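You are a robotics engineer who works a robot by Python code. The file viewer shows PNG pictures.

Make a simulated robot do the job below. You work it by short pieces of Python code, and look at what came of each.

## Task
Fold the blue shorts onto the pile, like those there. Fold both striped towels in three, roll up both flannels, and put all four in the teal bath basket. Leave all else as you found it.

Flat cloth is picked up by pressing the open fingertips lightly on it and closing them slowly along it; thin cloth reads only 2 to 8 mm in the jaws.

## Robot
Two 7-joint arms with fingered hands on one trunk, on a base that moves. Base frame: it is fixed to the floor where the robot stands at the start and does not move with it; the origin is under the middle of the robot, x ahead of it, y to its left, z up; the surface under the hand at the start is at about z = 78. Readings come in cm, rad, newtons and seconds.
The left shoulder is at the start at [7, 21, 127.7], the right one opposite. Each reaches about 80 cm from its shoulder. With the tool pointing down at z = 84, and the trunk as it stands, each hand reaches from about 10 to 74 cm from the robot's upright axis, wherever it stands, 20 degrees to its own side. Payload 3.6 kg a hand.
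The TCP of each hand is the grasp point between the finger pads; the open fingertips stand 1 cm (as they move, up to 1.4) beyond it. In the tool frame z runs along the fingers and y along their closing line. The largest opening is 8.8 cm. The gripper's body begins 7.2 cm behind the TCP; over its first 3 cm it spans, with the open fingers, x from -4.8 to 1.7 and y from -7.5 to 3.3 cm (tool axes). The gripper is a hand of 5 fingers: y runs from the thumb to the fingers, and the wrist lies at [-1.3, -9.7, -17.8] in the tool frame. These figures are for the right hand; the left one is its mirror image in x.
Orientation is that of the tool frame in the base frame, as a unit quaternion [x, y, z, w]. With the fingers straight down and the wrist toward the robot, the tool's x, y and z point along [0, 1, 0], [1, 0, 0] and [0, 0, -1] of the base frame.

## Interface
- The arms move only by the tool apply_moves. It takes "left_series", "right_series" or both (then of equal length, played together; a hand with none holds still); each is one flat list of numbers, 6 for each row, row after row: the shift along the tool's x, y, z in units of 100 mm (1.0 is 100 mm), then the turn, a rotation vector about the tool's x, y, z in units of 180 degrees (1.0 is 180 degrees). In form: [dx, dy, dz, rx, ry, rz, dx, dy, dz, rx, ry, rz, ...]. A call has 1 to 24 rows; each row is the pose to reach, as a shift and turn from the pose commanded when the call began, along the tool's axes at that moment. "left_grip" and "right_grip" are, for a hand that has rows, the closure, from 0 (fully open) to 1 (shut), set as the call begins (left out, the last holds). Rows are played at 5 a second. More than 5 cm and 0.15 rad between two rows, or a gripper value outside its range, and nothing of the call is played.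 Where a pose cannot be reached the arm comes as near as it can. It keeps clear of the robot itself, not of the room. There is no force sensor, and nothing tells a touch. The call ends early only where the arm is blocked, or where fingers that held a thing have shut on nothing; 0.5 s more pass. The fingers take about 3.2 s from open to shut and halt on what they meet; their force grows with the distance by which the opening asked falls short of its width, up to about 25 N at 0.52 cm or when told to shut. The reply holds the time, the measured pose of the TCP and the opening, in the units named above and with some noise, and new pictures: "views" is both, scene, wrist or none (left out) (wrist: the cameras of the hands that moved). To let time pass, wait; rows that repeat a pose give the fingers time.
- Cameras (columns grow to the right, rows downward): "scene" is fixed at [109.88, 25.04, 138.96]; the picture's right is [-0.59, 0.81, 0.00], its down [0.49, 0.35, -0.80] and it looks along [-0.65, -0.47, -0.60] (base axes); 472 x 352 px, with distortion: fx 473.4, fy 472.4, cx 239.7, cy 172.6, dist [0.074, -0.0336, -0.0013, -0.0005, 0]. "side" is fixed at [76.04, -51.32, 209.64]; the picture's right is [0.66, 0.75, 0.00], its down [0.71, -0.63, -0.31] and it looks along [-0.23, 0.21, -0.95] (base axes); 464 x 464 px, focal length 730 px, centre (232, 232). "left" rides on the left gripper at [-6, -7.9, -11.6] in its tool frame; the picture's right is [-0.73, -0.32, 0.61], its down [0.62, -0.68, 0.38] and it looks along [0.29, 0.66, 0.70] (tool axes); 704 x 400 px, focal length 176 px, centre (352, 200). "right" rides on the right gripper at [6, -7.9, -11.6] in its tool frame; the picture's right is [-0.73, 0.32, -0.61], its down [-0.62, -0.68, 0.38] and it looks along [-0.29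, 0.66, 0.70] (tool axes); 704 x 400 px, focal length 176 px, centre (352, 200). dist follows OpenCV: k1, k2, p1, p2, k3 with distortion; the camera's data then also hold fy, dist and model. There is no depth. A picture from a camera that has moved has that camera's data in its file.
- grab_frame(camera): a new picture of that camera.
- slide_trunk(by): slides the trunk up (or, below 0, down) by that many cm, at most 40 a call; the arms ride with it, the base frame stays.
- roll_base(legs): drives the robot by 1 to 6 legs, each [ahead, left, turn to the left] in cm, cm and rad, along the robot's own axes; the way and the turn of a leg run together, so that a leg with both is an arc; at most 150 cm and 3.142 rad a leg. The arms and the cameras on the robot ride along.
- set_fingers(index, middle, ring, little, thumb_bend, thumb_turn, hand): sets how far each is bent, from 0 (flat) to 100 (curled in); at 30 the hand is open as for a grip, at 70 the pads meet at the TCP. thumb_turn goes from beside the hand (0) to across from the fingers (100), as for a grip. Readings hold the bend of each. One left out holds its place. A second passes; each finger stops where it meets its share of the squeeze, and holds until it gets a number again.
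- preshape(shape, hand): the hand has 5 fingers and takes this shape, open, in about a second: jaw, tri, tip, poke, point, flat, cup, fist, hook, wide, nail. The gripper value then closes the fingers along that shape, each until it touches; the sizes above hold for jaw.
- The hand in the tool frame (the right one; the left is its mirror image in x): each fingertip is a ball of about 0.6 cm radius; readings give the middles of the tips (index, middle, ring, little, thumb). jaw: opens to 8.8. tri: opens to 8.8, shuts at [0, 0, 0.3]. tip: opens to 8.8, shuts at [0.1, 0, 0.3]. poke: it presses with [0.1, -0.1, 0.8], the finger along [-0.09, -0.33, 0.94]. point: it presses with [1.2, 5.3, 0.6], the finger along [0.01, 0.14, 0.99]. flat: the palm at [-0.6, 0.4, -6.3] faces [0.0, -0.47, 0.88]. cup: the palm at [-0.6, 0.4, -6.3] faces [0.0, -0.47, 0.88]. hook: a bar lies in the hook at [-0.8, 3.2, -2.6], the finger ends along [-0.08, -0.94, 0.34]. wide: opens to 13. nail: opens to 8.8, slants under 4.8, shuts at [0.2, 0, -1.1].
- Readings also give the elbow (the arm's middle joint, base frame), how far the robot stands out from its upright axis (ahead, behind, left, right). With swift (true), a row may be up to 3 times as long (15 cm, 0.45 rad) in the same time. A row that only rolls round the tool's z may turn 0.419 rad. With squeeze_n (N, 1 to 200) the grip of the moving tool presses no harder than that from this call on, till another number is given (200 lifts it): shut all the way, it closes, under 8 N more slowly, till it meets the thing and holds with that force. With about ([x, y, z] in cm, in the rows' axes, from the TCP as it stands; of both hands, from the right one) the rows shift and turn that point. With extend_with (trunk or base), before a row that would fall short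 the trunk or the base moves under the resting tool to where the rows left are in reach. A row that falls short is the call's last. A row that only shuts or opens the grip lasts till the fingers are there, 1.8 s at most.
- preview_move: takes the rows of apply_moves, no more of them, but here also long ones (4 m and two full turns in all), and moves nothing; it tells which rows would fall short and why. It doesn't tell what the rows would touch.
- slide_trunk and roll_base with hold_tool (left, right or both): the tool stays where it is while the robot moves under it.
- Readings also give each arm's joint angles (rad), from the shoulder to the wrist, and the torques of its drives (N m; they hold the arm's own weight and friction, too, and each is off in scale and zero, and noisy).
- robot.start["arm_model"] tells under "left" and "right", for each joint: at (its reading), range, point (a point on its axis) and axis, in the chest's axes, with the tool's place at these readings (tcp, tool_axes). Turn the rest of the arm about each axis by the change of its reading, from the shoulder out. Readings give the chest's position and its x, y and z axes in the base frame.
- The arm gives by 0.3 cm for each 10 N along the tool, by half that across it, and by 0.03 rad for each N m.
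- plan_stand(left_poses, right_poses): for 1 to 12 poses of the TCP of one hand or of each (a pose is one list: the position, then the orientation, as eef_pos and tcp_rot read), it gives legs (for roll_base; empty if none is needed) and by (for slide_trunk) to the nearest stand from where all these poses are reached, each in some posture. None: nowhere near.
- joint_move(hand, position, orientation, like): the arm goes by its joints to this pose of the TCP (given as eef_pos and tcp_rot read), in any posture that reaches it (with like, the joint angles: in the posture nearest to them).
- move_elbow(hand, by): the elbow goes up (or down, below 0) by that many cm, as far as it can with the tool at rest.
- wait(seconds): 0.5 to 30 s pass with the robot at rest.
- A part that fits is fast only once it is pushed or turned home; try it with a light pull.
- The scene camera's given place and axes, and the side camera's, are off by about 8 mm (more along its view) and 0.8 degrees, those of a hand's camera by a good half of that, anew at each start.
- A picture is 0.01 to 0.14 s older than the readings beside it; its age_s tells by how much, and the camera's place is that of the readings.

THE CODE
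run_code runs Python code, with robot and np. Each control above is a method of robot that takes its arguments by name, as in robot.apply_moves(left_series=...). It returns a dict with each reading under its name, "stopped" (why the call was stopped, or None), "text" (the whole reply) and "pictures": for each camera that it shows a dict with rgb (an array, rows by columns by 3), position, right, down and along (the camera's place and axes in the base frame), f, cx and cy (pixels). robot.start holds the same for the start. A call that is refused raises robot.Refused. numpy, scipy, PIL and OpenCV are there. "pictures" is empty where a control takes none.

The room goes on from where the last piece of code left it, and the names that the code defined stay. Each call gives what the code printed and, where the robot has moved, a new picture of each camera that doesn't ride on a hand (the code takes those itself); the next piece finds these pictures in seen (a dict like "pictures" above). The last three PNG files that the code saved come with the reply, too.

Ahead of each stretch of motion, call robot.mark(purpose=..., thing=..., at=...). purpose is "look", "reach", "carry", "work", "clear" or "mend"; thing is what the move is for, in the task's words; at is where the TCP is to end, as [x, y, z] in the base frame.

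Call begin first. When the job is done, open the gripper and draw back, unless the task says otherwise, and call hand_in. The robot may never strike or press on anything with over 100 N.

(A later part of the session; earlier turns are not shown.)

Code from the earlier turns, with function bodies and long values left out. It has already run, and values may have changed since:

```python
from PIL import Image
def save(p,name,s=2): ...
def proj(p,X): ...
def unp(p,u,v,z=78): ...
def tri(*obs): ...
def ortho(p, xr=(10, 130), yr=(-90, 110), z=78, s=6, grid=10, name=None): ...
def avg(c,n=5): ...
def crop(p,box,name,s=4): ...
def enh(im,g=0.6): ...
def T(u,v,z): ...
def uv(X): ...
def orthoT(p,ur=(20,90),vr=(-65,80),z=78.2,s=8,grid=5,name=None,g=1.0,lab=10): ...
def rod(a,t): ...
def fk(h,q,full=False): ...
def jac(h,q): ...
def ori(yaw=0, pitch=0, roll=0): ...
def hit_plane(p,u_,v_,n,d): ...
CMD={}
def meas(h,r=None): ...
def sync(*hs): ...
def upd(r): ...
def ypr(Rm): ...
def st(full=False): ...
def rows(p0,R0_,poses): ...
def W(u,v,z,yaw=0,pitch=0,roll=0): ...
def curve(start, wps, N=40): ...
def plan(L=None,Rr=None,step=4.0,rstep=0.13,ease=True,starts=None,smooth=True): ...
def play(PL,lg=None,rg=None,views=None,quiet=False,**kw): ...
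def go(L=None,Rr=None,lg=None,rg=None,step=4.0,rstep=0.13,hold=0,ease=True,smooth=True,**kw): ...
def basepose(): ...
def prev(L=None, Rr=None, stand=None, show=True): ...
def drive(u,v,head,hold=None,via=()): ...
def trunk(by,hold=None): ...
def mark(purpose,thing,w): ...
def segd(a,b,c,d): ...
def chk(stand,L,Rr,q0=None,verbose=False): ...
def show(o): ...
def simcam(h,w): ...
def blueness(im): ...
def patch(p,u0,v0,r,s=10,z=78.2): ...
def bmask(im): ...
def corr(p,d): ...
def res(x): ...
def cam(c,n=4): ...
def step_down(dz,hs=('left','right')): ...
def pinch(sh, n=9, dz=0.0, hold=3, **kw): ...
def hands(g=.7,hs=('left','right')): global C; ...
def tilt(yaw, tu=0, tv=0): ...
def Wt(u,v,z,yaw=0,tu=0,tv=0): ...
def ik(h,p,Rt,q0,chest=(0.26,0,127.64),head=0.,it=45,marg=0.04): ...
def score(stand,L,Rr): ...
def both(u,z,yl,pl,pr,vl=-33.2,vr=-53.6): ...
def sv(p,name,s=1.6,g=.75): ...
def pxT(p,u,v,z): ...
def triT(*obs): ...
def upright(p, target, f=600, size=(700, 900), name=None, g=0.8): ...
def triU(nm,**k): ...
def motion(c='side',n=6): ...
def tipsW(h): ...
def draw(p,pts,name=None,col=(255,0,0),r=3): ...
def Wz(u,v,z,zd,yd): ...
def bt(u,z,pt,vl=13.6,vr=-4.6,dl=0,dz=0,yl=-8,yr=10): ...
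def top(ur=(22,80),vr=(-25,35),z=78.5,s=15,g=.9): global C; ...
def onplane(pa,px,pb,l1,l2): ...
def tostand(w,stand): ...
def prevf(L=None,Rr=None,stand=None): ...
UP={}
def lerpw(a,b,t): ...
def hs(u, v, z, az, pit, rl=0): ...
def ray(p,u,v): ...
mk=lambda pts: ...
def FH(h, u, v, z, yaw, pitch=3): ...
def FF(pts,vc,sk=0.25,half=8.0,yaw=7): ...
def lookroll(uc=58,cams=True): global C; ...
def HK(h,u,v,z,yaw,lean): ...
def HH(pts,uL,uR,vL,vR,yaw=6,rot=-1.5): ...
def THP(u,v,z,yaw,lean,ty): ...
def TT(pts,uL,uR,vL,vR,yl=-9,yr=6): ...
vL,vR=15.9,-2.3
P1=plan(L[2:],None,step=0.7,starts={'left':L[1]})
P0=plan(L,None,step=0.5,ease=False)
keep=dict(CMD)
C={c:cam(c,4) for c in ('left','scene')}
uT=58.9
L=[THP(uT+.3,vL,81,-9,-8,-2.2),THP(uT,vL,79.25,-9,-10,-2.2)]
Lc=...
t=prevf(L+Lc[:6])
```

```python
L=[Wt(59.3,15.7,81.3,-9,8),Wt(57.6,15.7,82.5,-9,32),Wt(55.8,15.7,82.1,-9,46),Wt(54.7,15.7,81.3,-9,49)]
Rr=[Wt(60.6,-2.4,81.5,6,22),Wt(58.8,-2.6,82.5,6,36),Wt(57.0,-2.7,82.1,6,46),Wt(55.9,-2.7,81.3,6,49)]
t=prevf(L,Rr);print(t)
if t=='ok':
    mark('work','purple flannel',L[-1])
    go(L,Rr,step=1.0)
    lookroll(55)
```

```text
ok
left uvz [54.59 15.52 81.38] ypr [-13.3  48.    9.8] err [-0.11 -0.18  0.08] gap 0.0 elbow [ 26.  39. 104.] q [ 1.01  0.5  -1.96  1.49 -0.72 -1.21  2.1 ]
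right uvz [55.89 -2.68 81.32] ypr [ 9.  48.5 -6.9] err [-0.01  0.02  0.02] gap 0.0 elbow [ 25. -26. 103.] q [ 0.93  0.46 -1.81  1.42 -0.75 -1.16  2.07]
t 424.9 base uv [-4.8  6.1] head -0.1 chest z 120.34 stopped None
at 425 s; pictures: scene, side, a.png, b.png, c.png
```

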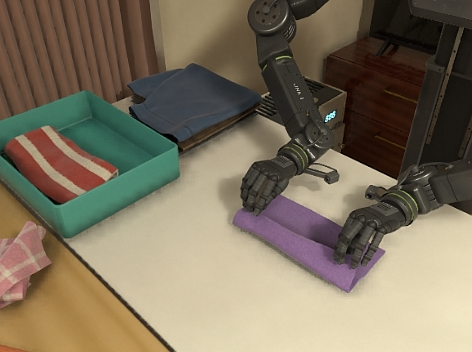

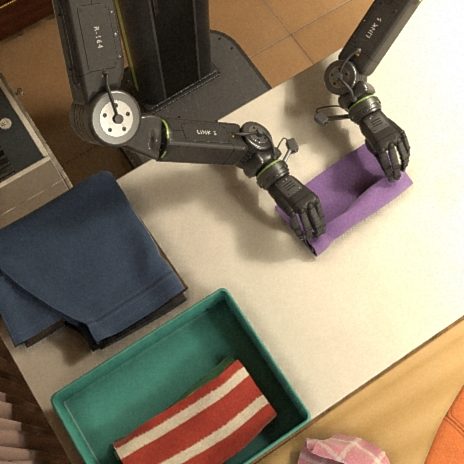

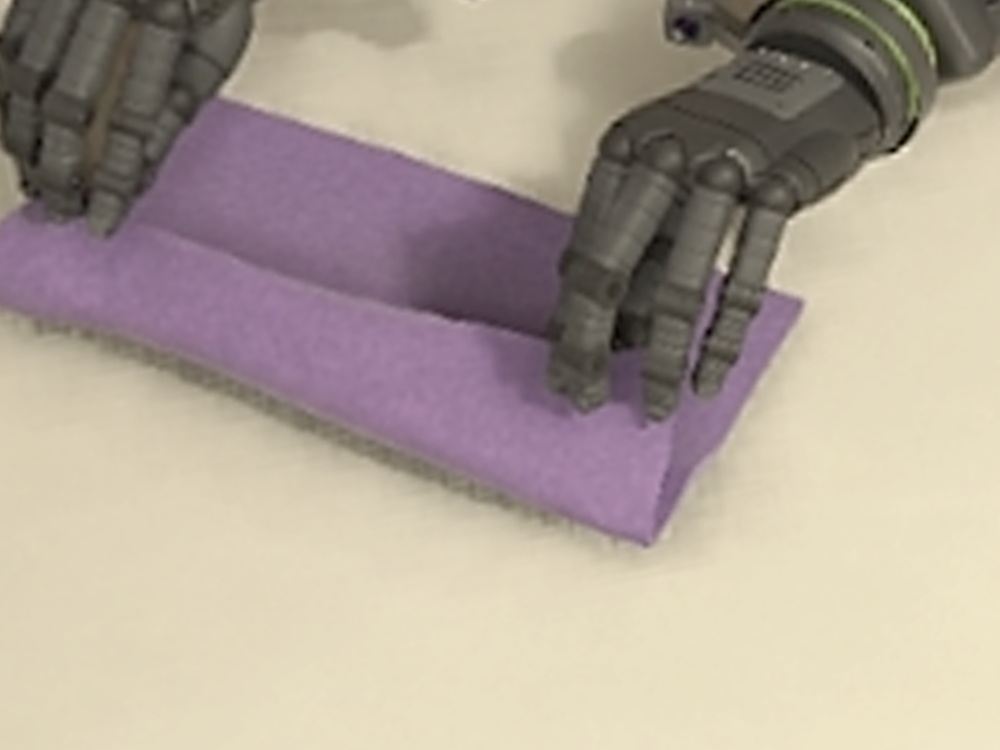

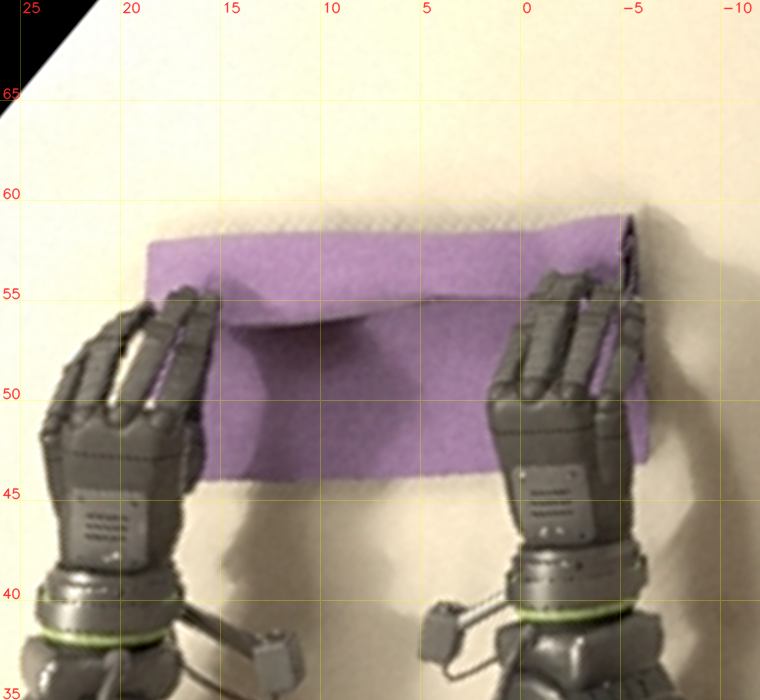

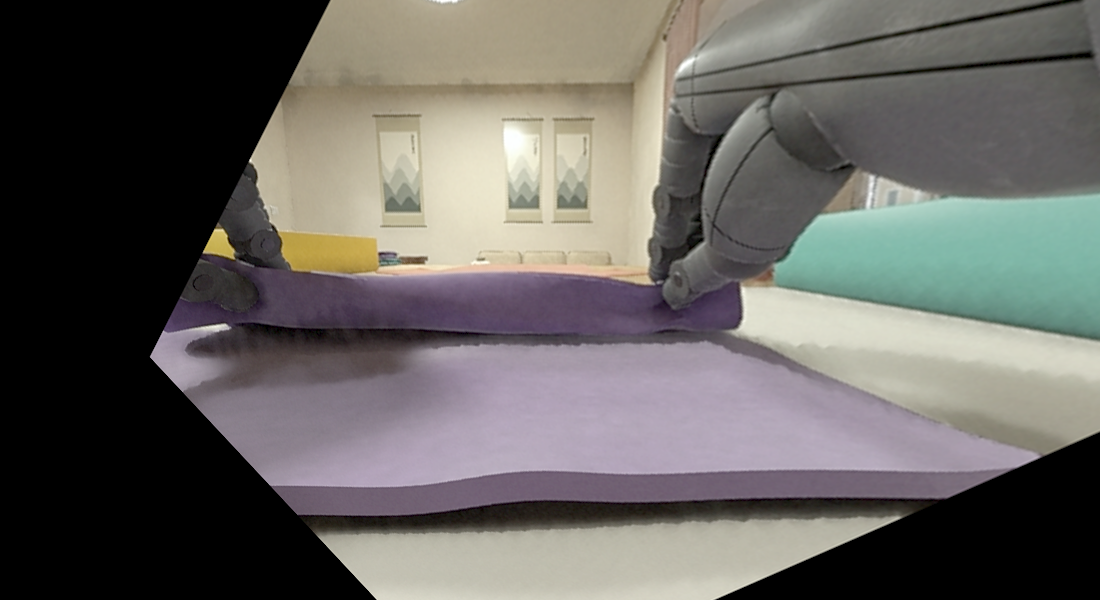

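```python
def release_over(uL,uR,vL,vR,fL,fR,z0=81.3,g=0.64,zt=83.6):
    # open, slide the thumbs out toward me, swing over to hover with the thumbs 3.0 inside the far fold
    La=[Wt(uL-0.8,vL,z0+.15,-9,48)];Ra=[Wt(uR-0.8,vR,z0+.15,6,48)]
    Lb=[Wt(uL-2.5,vL,z0+1.0,-9,44),Wt(uL-2.2,vL,zt+1.2,-9,25),THP(fL-3.0,vL,zt,-9,-4,-2.3)]
    Rb=[Wt(uR-2.5,vR,z0+1.0,6,44),Wt(uR-2.2,vR,zt+1.2,6,25),THP(fR-3.0,vR,zt,6,-4,-2.3)]
    t=prevf(La+Lb,Ra+Rb);print(t)
    if t!='ok':return
    Pa=plan(La,Ra,step=0.25,ease=False)
    Pb=plan(Lb,Rb,step=1.3,starts={'left':La[-1],'right':Ra[-1]})
    play({h:Pa[h]+Pb[h] for h in Pa},g,g)
def lookcore(u0,u1):
    global C
    C={c:cam(c,3) for c in ('left','right','scene','side')}
    a=orthoT(C['left'],(u0,u1),(6,22),z=79.8,s=30,name=None,g=.7);b=orthoT(C['right'],(u0,u1),(-10,6),z=79.8,s=30,name=None,g=.7)
    Image.fromarray(np.hstack([a,b])).save('a.png')
    orthoT(C['scene'],(u0,u1),(-10,24),z=79.0,s=28,name='b.png',g=.8)
    orthoT(C['side'],(u0,u1),(-10,24),z=79.3,s=28,name='c.png',g=.8)
mark('work','purple flannel',Wt(57,15.7,83))
go([Wt(54.6,15.7,81.25,-9,49)],[Wt(55.2,-2.7,81.25,6,49)],step=0.8,ease=False,quiet=True)
release_over(54.6,55.2,15.5,-2.7,57.8,58.5)
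lookcore(42,64)
```

```text
ok
left uvz [57.14 15.02 83.72] ypr [-9.1 -4.2 -0.6] err [ 0.05 -0.12 -0.02] gap 3.23 elbow [ 31.  37. 115.] q [ 1.41  0.43 -1.93  1.34  0.95 -0.78  1.13]
right uvz [57.8  -2.49 83.79] ypr [ 6.1 -4.1  0.3] err [-0.   -0.03  0.05] gap 3.29 elbow [ 30. -25. 112.] q [ 1.3   0.41 -1.74  1.29  0.87 -0.89  1.08]
t 429.8 base uv [-4.8  6.1] head -0.1 chest z 120.41 stopped None
at 430 s; pictures: scene, side, a.png, b.png, c.png
```

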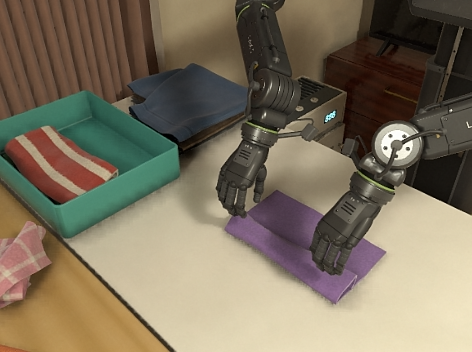

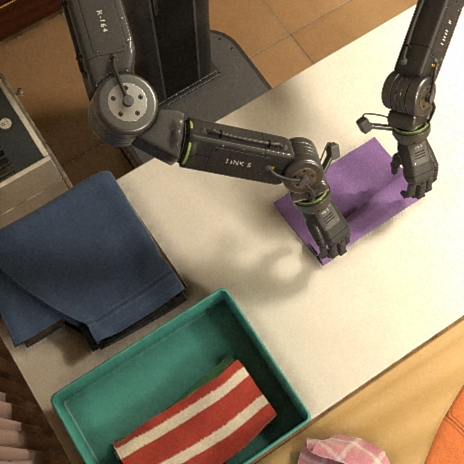

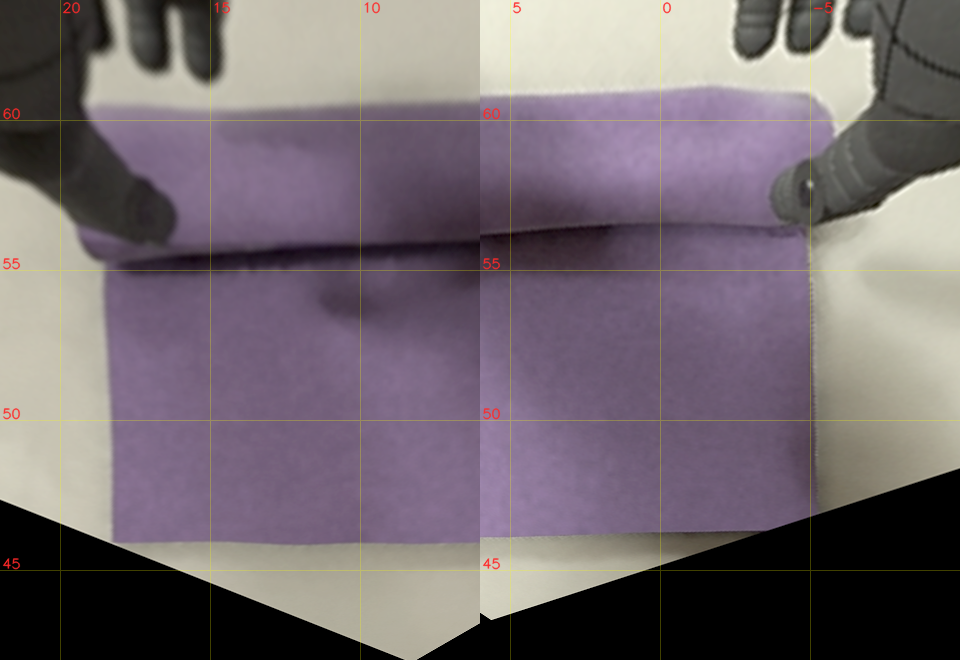

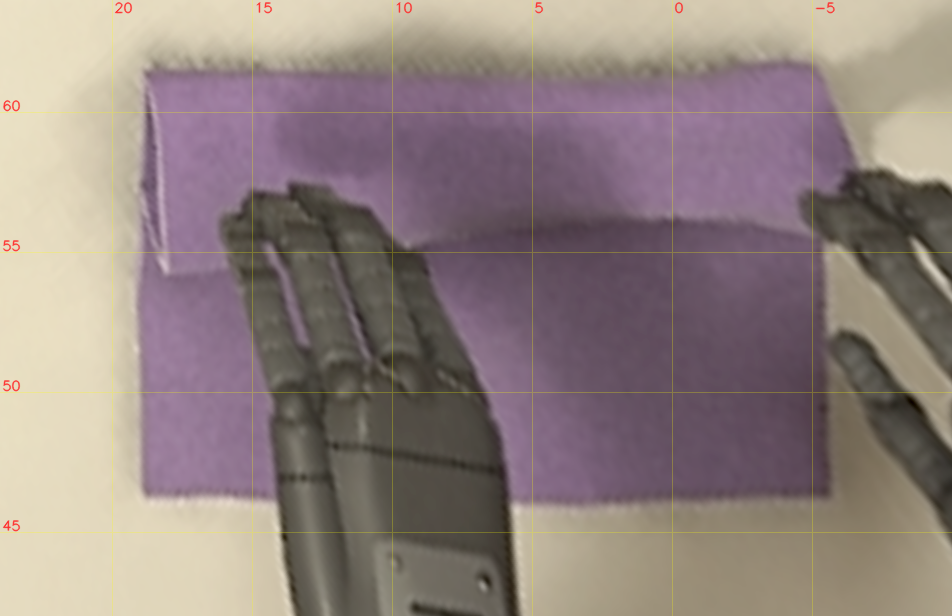

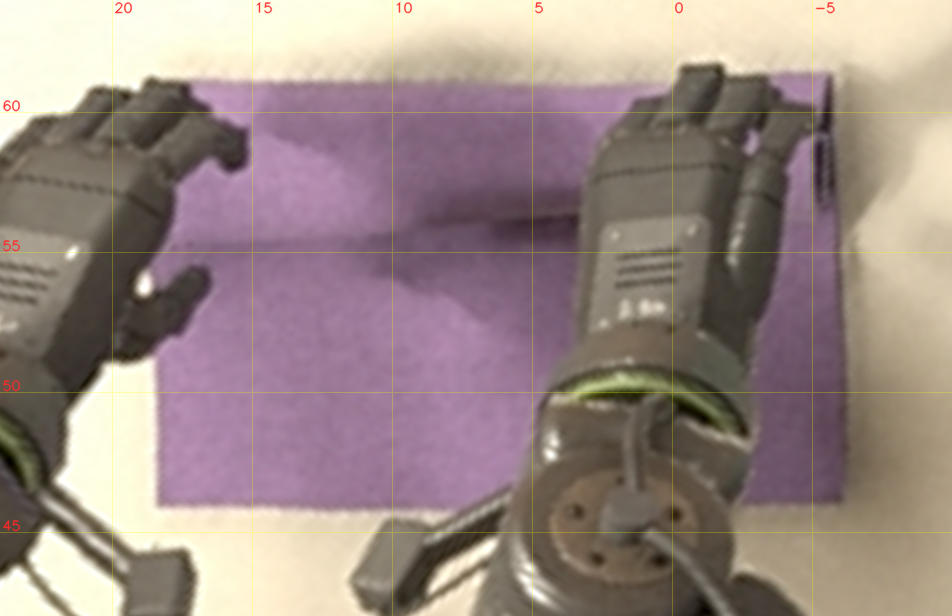

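```python
C={c:cam(c,12) for c in ('left','right','scene','side')}
UP['scene']=upright(C['scene'],T(58,17,80),f=6000,size=(900,700),name='a.png',g=.9)
UP['side']=upright(C['side'],T(58,-4,80),f=9000,size=(800,700),name='b.png',g=.7)
UP['right']=upright(C['right'],T(58,6,80),f=330,size=(1100,600),name='c.png',g=.6)
UP['left']=upright(C['left'],T(58,8,80),f=330,size=(1100,600),g=.6)
```

```text
at 430 s; pictures: a.png, b.png, c.png
```

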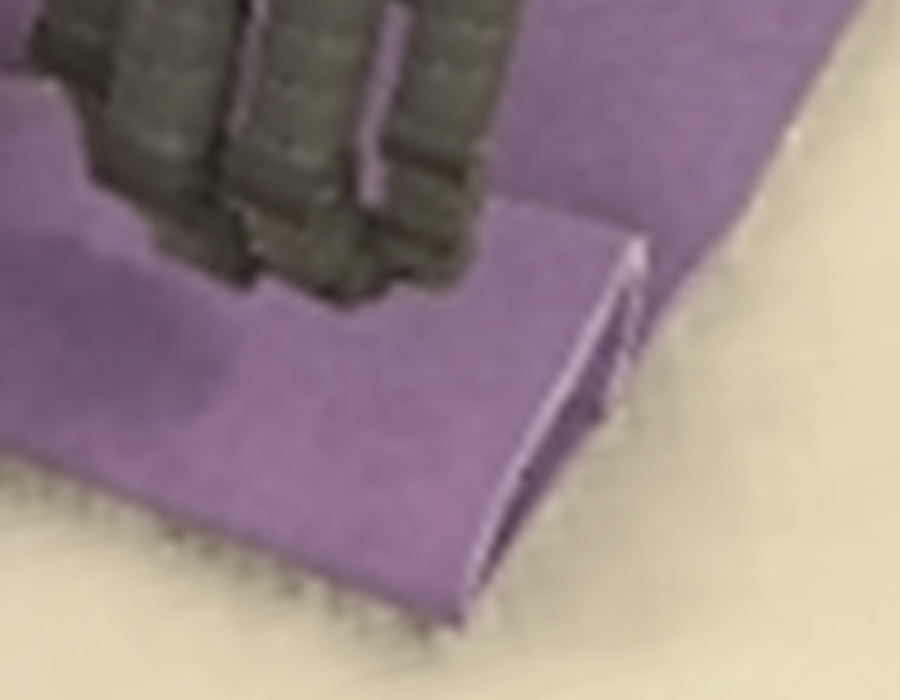

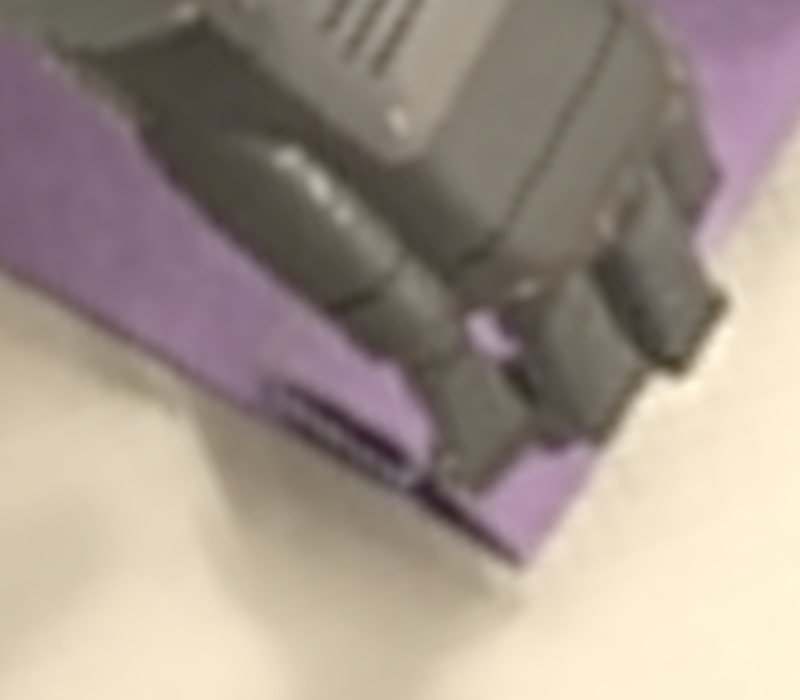

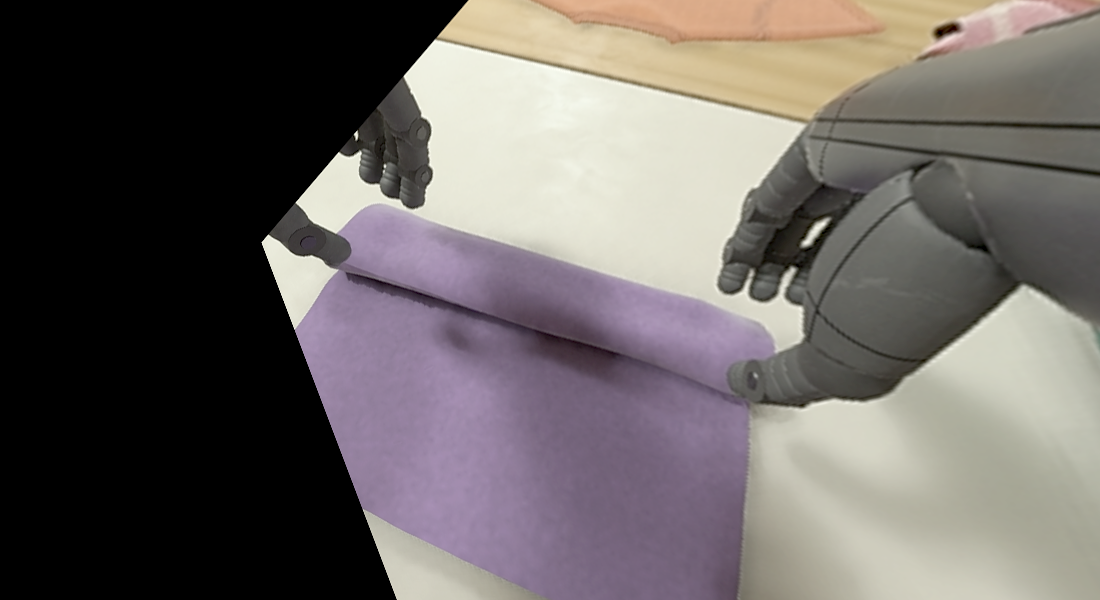

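```python
def FP(u,v,z,yaw,lean,fy):
    # pose by the centre of the finger pads (tool y = fy)
    Rm=tilt(yaw,lean);return (T(u,v,z)-Rm@np.array([0,fy,0.3]),Rm)
aL,aR=55.3,56.6;vL,vR=15.3,-2.3
mk=lambda pts:([FP(aL+d,vL,z,-9,le,fy) for d,z,le,fy in pts],[FP(aR+d,vR,z,6,le,fy) for d,z,le,fy in pts])
L,Rr=mk([(1.2,83.8,22,1.9),(0.9,81.5,35,1.8),(1.3,81.15,35,1.8),(2.2,81.15,35,1.8)])
Lc,Rc=mk([(2.2,81.15,35,fy) for fy in (1.6,1.3,1.0,0.75,0.65,0.65,0.65)])
t=prevf(L,Rr);print(t)
if t=='ok':
    mark('mend','purple flannel',L[-1])
    go(L,Rr,lg=0.74,rg=0.74,step=1.0,quiet=True)
    print([uv(x).round(1) for x in tipsW('left')],[uv(x).round(1) for x in tipsW('right')])
    play({'left':Lc,'right':Rc},1.0,1.0,quiet=True)
    st(True)
    lookroll(57)
```

```text
ok
[array([57.4, 14.7, 81. ]), array([57.5, 16.1, 81.2]), array([57.5, 17.4, 81.5]), array([57.4, 18.7, 82.7]), array([54.6, 15.8, 79.1])] [array([58.6, -1.9, 81.2]), array([58.8, -3.2, 81.3]), array([58.7, -4.7, 81.6]), array([58.5, -5.9, 82.6]), array([55.8, -2.7, 79.2])]
left uvz [56.81 15.26 81.07] ypr [-10.7  34.4   6. ] err [ 0.01 -0.14  0.04] gap 0.0 elbow [ 27.  39. 107.] q [ 1.1   0.51 -1.9   1.5  -0.39 -1.    1.94]
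   bend [69.0, 70.0, 72.0, 72.0, 70.0, 100.0] tips [[-0.54, 0.33, 0.36], [0.92, 0.32, 0.44], [2.33, -0.2, 0.11], [3.64, 0.08, -1.04], [-0.13, -0.86, 0.35]] tau [13.15, 0.64, 5.34, 1.27, -0.58, -0.39, 0.14]
right uvz [58.09 -2.43 81.08] ypr [ 7.2 35.  -4.2] err [-0.01 -0.06  0.06] gap 0.0 elbow [ 26. -26. 104.] q [ 1.    0.47 -1.73  1.42 -0.41 -0.97  1.86]
   bend [68.0, 70.0, 72.0, 72.0, 70.0, 100.0] tips [[0.56, 0.25, 0.44], [-0.65, 0.39, 0.5], [-2.32, -0.21, 0.04], [-3.46, 0.07, -0.99], [0.18, -0.85, 0.44]] tau [12.83, 1.63, 4.95, 2.39, -0.6, -0.42, -0.08]
t 433.9 base uv [-4.8  6.1] head -0.1 chest z 120.28 stopped None
at 434 s; pictures: scene, side, a.png, b.png, c.png
```

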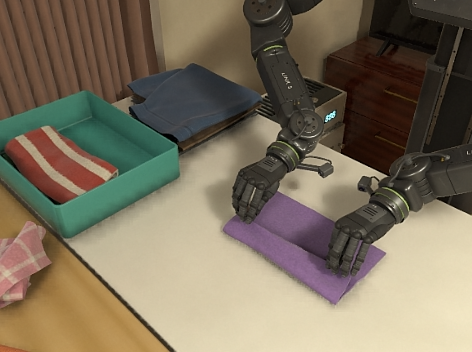

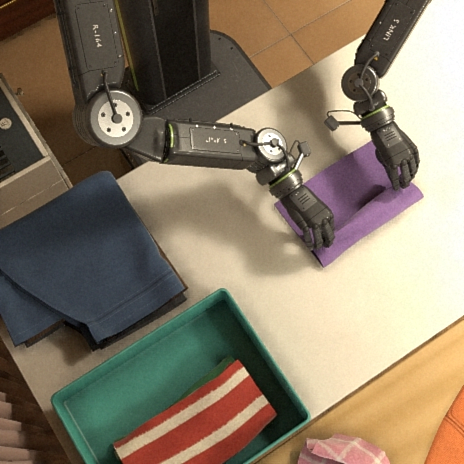

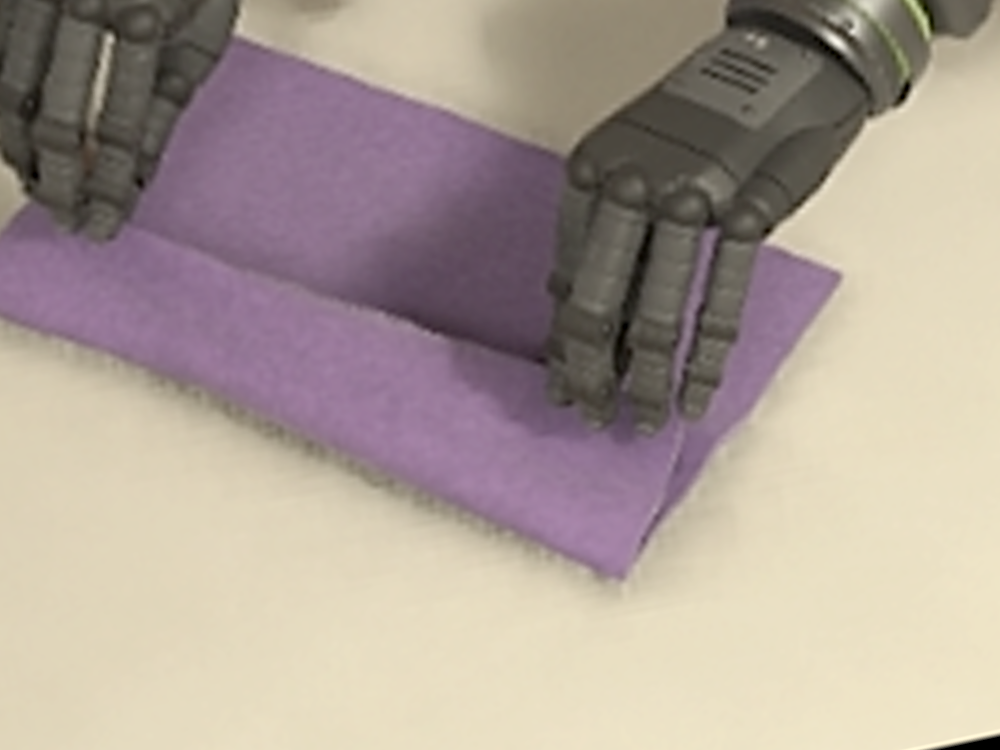

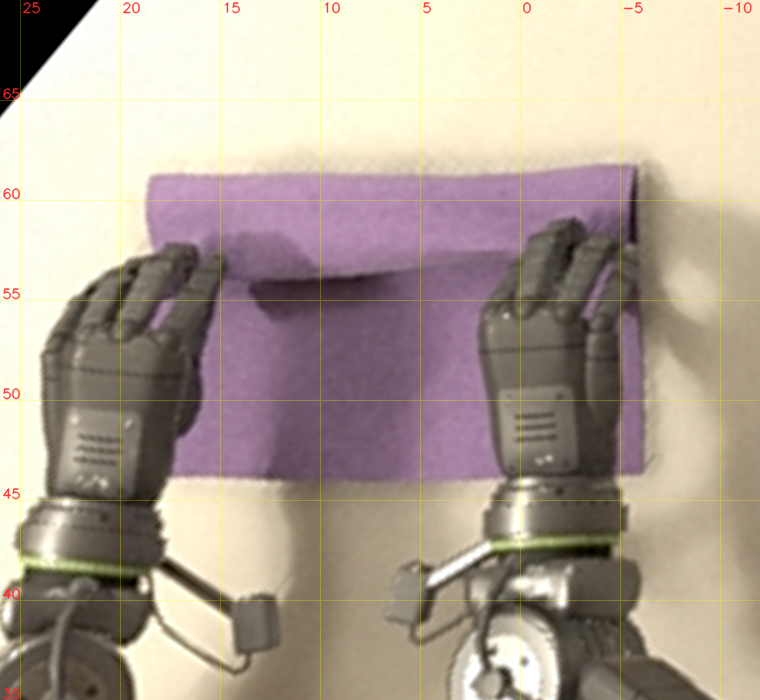

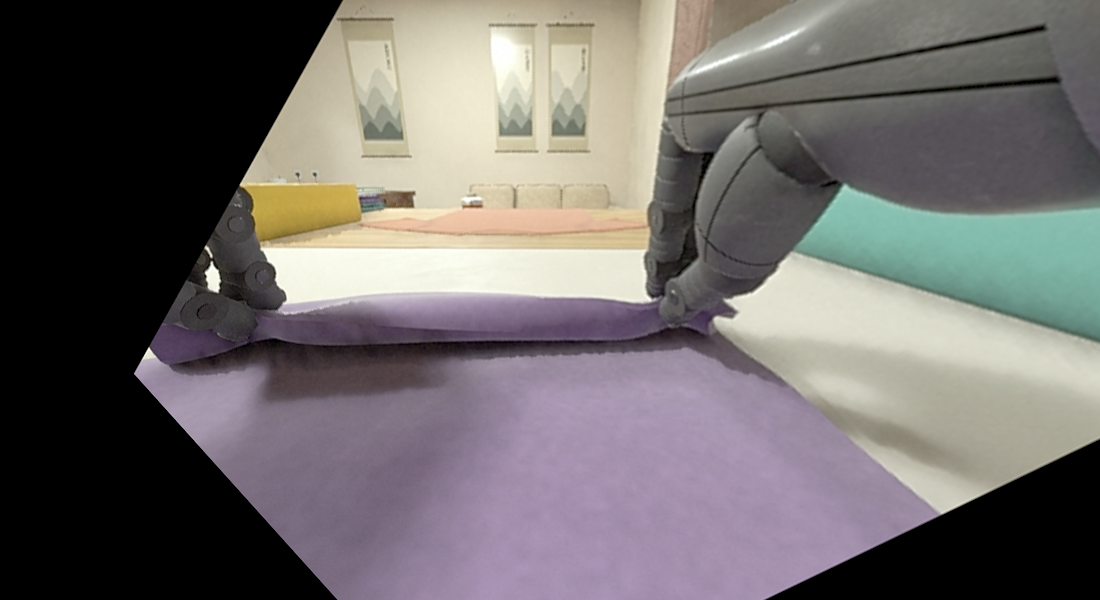

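```python
import inspect, time
st(True)
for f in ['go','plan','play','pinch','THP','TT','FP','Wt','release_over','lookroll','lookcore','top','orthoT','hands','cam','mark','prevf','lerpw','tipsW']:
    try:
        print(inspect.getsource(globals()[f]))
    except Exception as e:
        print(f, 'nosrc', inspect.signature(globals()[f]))
```

```text
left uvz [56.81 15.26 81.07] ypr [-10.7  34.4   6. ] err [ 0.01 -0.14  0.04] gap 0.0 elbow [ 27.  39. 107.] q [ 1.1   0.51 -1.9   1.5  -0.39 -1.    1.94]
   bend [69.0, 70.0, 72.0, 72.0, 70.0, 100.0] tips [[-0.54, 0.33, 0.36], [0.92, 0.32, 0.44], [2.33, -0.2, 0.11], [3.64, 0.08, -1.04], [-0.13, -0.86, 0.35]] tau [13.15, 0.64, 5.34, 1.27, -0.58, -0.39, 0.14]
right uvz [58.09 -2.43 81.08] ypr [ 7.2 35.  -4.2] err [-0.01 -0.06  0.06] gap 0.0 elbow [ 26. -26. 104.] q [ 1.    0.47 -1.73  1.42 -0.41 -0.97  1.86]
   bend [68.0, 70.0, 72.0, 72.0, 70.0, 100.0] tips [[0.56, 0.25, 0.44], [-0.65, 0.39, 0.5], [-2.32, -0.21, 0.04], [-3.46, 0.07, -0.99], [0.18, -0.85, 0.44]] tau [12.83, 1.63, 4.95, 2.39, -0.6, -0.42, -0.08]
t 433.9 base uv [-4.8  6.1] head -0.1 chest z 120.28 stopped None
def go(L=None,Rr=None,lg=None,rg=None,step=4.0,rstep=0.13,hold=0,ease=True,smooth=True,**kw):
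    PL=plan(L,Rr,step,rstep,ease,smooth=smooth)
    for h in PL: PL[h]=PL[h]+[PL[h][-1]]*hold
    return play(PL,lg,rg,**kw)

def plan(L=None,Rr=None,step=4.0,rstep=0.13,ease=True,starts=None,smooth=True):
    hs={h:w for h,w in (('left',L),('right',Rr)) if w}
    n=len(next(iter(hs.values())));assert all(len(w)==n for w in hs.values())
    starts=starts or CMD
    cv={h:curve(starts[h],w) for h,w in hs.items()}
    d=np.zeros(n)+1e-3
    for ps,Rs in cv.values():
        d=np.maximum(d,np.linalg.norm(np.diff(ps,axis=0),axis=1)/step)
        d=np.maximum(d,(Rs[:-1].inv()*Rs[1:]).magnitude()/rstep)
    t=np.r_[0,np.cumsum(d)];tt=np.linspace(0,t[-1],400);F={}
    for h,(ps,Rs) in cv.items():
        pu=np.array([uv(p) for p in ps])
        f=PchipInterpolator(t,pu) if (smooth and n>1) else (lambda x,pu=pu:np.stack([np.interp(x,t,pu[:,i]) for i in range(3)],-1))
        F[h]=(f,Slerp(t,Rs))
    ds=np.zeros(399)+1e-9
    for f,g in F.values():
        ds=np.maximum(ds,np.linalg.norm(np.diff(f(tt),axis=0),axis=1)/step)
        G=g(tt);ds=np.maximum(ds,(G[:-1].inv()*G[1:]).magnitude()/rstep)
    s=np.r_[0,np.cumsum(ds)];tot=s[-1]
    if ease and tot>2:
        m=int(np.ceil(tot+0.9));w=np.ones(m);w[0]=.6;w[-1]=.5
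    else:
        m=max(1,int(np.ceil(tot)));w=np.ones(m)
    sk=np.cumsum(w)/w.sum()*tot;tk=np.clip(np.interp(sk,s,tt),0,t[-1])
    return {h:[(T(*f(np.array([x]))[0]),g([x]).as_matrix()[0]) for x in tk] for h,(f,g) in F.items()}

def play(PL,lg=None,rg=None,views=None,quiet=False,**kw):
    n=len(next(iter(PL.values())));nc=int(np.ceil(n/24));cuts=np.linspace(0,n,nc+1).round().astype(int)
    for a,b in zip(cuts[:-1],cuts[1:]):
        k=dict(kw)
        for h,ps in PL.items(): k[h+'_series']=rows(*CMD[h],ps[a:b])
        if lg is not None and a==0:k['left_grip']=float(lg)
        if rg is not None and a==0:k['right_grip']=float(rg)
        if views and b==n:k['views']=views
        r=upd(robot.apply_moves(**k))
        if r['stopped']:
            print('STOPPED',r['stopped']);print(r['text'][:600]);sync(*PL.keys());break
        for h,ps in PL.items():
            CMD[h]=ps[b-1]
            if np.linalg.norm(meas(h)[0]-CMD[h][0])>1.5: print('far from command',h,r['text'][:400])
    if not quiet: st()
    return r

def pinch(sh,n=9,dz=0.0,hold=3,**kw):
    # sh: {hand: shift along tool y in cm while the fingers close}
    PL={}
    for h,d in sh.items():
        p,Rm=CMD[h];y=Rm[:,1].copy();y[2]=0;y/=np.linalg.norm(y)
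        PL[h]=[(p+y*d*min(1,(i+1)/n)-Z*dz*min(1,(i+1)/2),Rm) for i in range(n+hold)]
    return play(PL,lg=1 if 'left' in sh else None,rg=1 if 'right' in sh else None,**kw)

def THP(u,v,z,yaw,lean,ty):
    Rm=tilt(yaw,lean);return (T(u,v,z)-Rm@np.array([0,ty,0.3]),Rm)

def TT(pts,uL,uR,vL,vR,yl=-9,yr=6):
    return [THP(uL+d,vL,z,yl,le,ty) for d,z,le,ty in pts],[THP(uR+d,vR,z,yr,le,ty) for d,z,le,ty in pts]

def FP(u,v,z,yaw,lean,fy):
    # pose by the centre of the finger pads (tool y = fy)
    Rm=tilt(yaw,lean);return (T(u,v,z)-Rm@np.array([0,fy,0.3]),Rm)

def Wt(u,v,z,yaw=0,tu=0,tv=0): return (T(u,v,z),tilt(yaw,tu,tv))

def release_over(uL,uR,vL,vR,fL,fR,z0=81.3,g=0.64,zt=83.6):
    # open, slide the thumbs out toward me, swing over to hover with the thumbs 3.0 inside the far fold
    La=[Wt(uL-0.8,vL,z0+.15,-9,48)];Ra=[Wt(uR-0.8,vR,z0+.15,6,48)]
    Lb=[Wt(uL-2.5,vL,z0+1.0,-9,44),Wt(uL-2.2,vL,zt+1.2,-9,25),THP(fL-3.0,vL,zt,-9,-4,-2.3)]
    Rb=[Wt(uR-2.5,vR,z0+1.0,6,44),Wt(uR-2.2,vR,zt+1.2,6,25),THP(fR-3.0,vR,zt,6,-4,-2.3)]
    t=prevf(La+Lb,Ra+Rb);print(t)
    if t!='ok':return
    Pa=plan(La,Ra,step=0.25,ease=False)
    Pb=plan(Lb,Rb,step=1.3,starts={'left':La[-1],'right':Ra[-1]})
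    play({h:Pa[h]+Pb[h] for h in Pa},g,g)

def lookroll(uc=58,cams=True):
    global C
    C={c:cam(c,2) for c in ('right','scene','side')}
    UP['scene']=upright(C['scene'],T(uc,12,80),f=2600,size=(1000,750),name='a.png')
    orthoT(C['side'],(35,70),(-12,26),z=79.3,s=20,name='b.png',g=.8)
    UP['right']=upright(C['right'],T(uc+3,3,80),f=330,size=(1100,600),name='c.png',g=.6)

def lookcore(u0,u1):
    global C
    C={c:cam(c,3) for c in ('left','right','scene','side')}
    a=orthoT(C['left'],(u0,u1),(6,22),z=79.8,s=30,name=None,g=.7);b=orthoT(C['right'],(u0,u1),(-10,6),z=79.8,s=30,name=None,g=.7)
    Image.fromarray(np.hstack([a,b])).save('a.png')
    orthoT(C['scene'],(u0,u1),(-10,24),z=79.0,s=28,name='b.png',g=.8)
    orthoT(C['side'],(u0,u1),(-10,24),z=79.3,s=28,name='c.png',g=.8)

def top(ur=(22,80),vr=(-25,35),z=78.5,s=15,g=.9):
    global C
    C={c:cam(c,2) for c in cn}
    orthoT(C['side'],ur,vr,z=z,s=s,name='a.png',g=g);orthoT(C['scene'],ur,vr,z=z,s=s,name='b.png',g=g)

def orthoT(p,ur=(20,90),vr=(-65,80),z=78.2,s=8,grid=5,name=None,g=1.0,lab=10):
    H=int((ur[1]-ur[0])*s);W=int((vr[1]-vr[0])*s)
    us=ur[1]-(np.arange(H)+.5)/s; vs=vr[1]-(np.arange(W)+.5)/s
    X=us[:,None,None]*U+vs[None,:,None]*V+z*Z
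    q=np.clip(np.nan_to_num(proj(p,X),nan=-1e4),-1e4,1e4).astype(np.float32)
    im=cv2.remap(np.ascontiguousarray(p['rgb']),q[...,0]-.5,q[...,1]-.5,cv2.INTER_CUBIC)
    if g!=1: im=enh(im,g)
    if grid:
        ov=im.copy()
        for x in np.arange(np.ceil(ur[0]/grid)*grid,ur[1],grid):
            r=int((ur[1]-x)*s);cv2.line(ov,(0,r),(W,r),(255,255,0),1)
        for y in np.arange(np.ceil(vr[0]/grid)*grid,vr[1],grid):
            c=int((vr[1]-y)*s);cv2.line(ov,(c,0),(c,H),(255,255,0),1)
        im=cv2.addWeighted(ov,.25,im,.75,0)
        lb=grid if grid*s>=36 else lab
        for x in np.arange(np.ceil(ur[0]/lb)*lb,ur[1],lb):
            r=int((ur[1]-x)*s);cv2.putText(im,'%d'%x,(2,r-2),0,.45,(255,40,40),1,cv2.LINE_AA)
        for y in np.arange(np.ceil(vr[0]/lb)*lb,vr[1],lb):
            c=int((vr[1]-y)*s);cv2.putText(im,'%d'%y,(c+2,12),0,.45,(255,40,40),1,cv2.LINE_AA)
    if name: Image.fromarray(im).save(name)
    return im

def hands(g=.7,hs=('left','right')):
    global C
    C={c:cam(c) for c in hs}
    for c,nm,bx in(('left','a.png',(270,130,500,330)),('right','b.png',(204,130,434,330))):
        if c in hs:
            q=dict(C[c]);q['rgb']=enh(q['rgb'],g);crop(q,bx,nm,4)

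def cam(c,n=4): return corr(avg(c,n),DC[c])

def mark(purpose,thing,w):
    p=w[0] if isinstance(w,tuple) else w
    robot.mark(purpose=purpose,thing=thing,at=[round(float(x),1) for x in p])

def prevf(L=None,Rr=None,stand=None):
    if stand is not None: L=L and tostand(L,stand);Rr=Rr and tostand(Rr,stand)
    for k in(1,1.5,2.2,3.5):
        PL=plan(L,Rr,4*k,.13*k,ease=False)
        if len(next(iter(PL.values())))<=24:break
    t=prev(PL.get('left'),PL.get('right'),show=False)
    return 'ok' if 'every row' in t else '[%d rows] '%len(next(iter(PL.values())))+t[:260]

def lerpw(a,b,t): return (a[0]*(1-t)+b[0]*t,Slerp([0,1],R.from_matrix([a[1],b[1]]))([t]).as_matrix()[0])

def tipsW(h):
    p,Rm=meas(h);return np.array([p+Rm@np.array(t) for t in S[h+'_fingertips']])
at 434 s; pictures: none, as the robot has not moved
```

```python
lookroll(57)
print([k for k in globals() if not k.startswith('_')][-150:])
```

```text
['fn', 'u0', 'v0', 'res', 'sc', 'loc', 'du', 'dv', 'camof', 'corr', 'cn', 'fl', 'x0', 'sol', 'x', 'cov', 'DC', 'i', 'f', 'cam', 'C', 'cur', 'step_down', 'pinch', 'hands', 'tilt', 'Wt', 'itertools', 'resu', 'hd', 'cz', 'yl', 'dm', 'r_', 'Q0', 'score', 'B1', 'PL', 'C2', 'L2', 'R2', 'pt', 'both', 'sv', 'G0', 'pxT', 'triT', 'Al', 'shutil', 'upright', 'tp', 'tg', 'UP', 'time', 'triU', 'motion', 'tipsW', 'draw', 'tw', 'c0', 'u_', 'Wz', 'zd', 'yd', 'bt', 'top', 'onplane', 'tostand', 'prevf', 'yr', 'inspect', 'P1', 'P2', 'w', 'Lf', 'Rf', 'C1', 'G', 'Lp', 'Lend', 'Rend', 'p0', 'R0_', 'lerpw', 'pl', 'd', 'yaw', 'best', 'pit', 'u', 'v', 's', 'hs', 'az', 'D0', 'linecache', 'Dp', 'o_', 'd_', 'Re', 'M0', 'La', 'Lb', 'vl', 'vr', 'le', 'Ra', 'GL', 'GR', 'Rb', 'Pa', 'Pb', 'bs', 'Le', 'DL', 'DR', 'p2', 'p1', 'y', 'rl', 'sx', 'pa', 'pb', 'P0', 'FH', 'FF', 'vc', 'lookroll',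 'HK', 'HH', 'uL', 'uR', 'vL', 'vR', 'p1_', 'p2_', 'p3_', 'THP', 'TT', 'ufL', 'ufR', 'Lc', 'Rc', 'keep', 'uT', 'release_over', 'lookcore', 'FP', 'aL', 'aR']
at 434 s; pictures: a.png, b.png, c.png
```

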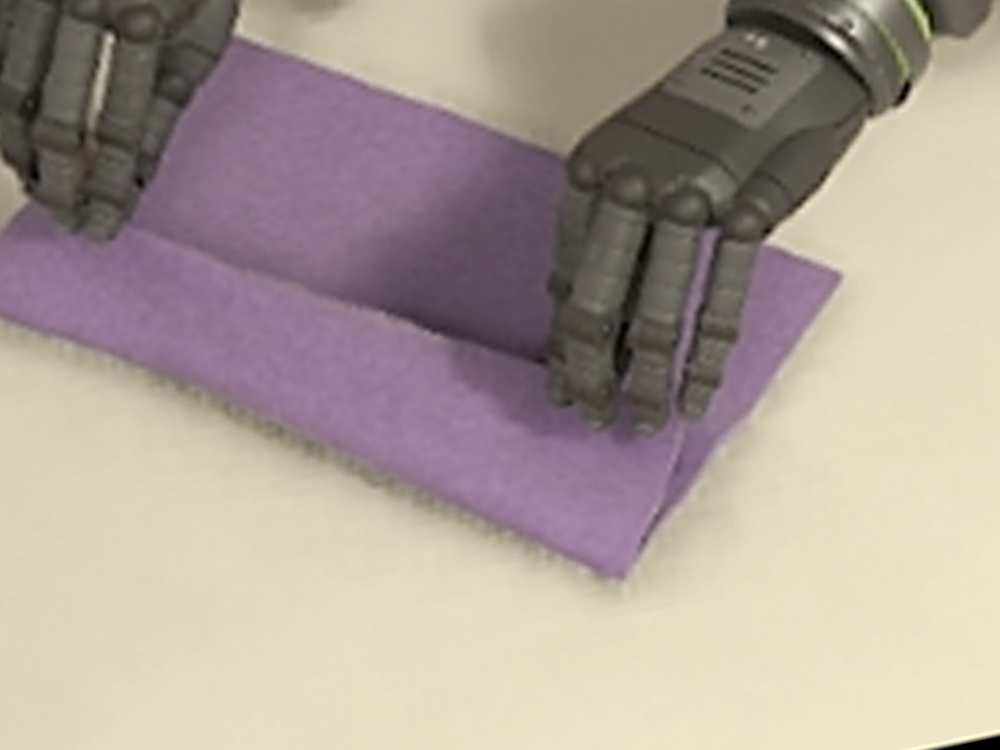

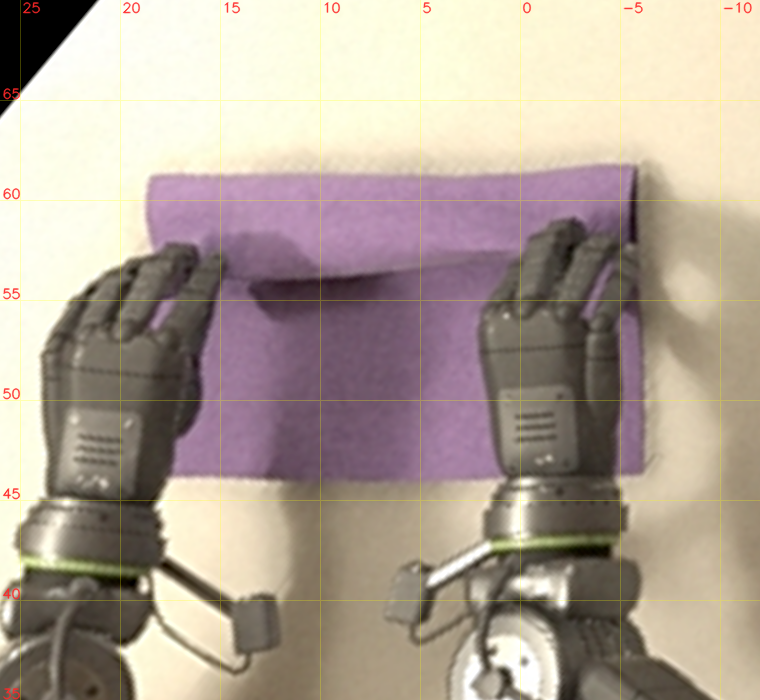

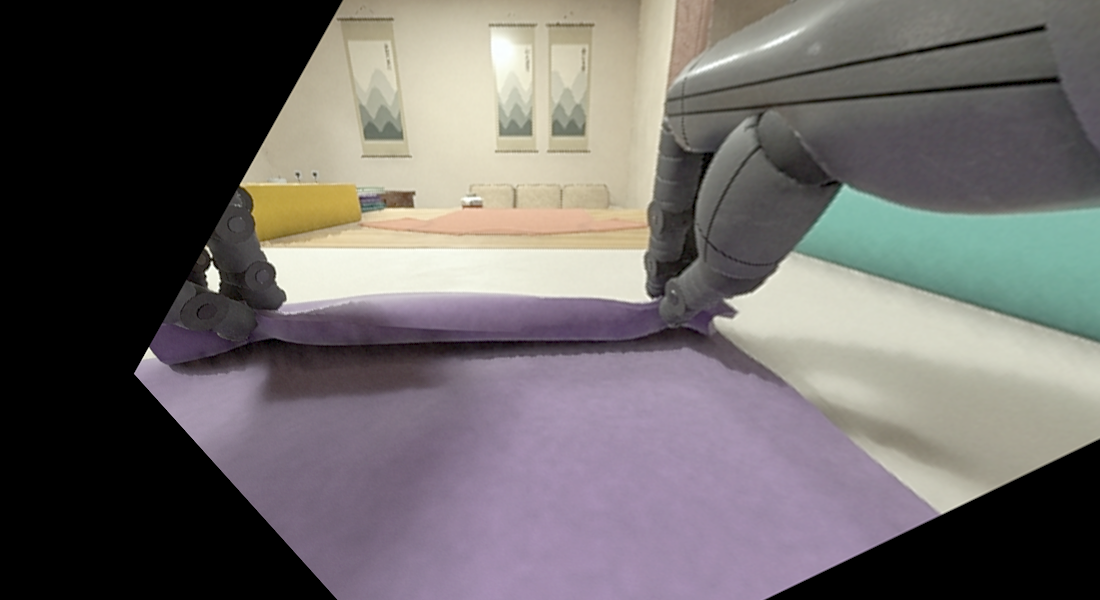

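```python
vL,vR=15.3,-2.4
pts=[(59.2,82.8,41),(61.6,83.2,46),(62.8,82.5,48),(62.2,81.7,50),(60.6,81.2,49)]
Lw=[Wt(u-0.0,vL,z,-9,le) for u,z,le in pts];Rw=[Wt(u+0.2,vR,z,6,le) for u,z,le in pts]
Rw[0]=Wt(59.9,vR,82.8,6,41)
t=prevf(Lw,Rw);print(t)
if t=='ok':
    mark('work','purple flannel',Lw[-1])
    go(Lw,Rw,step=1.0,rstep=0.08)
    lookroll(59)
```

```text
ok
left uvz [60.65 15.21 81.24] ypr [-13.5  48.1  10. ] err [ 0.05 -0.09  0.04] gap 0.0 elbow [ 27.  36. 104.] q [ 1.02  0.4  -1.88  1.22 -0.73 -1.03  2.16]
right uvz [60.82 -2.46 81.23] ypr [ 9.3 48.7 -7. ] err [ 0.02 -0.06  0.03] gap 0.0 elbow [ 26. -24. 102.] q [ 0.93  0.37 -1.74  1.19 -0.78 -1.    2.11]
t 436.7 base uv [-4.8  6.1] head -0.1 chest z 120.36 stopped None
at 437 s; pictures: scene, side, a.png, b.png, c.png
```

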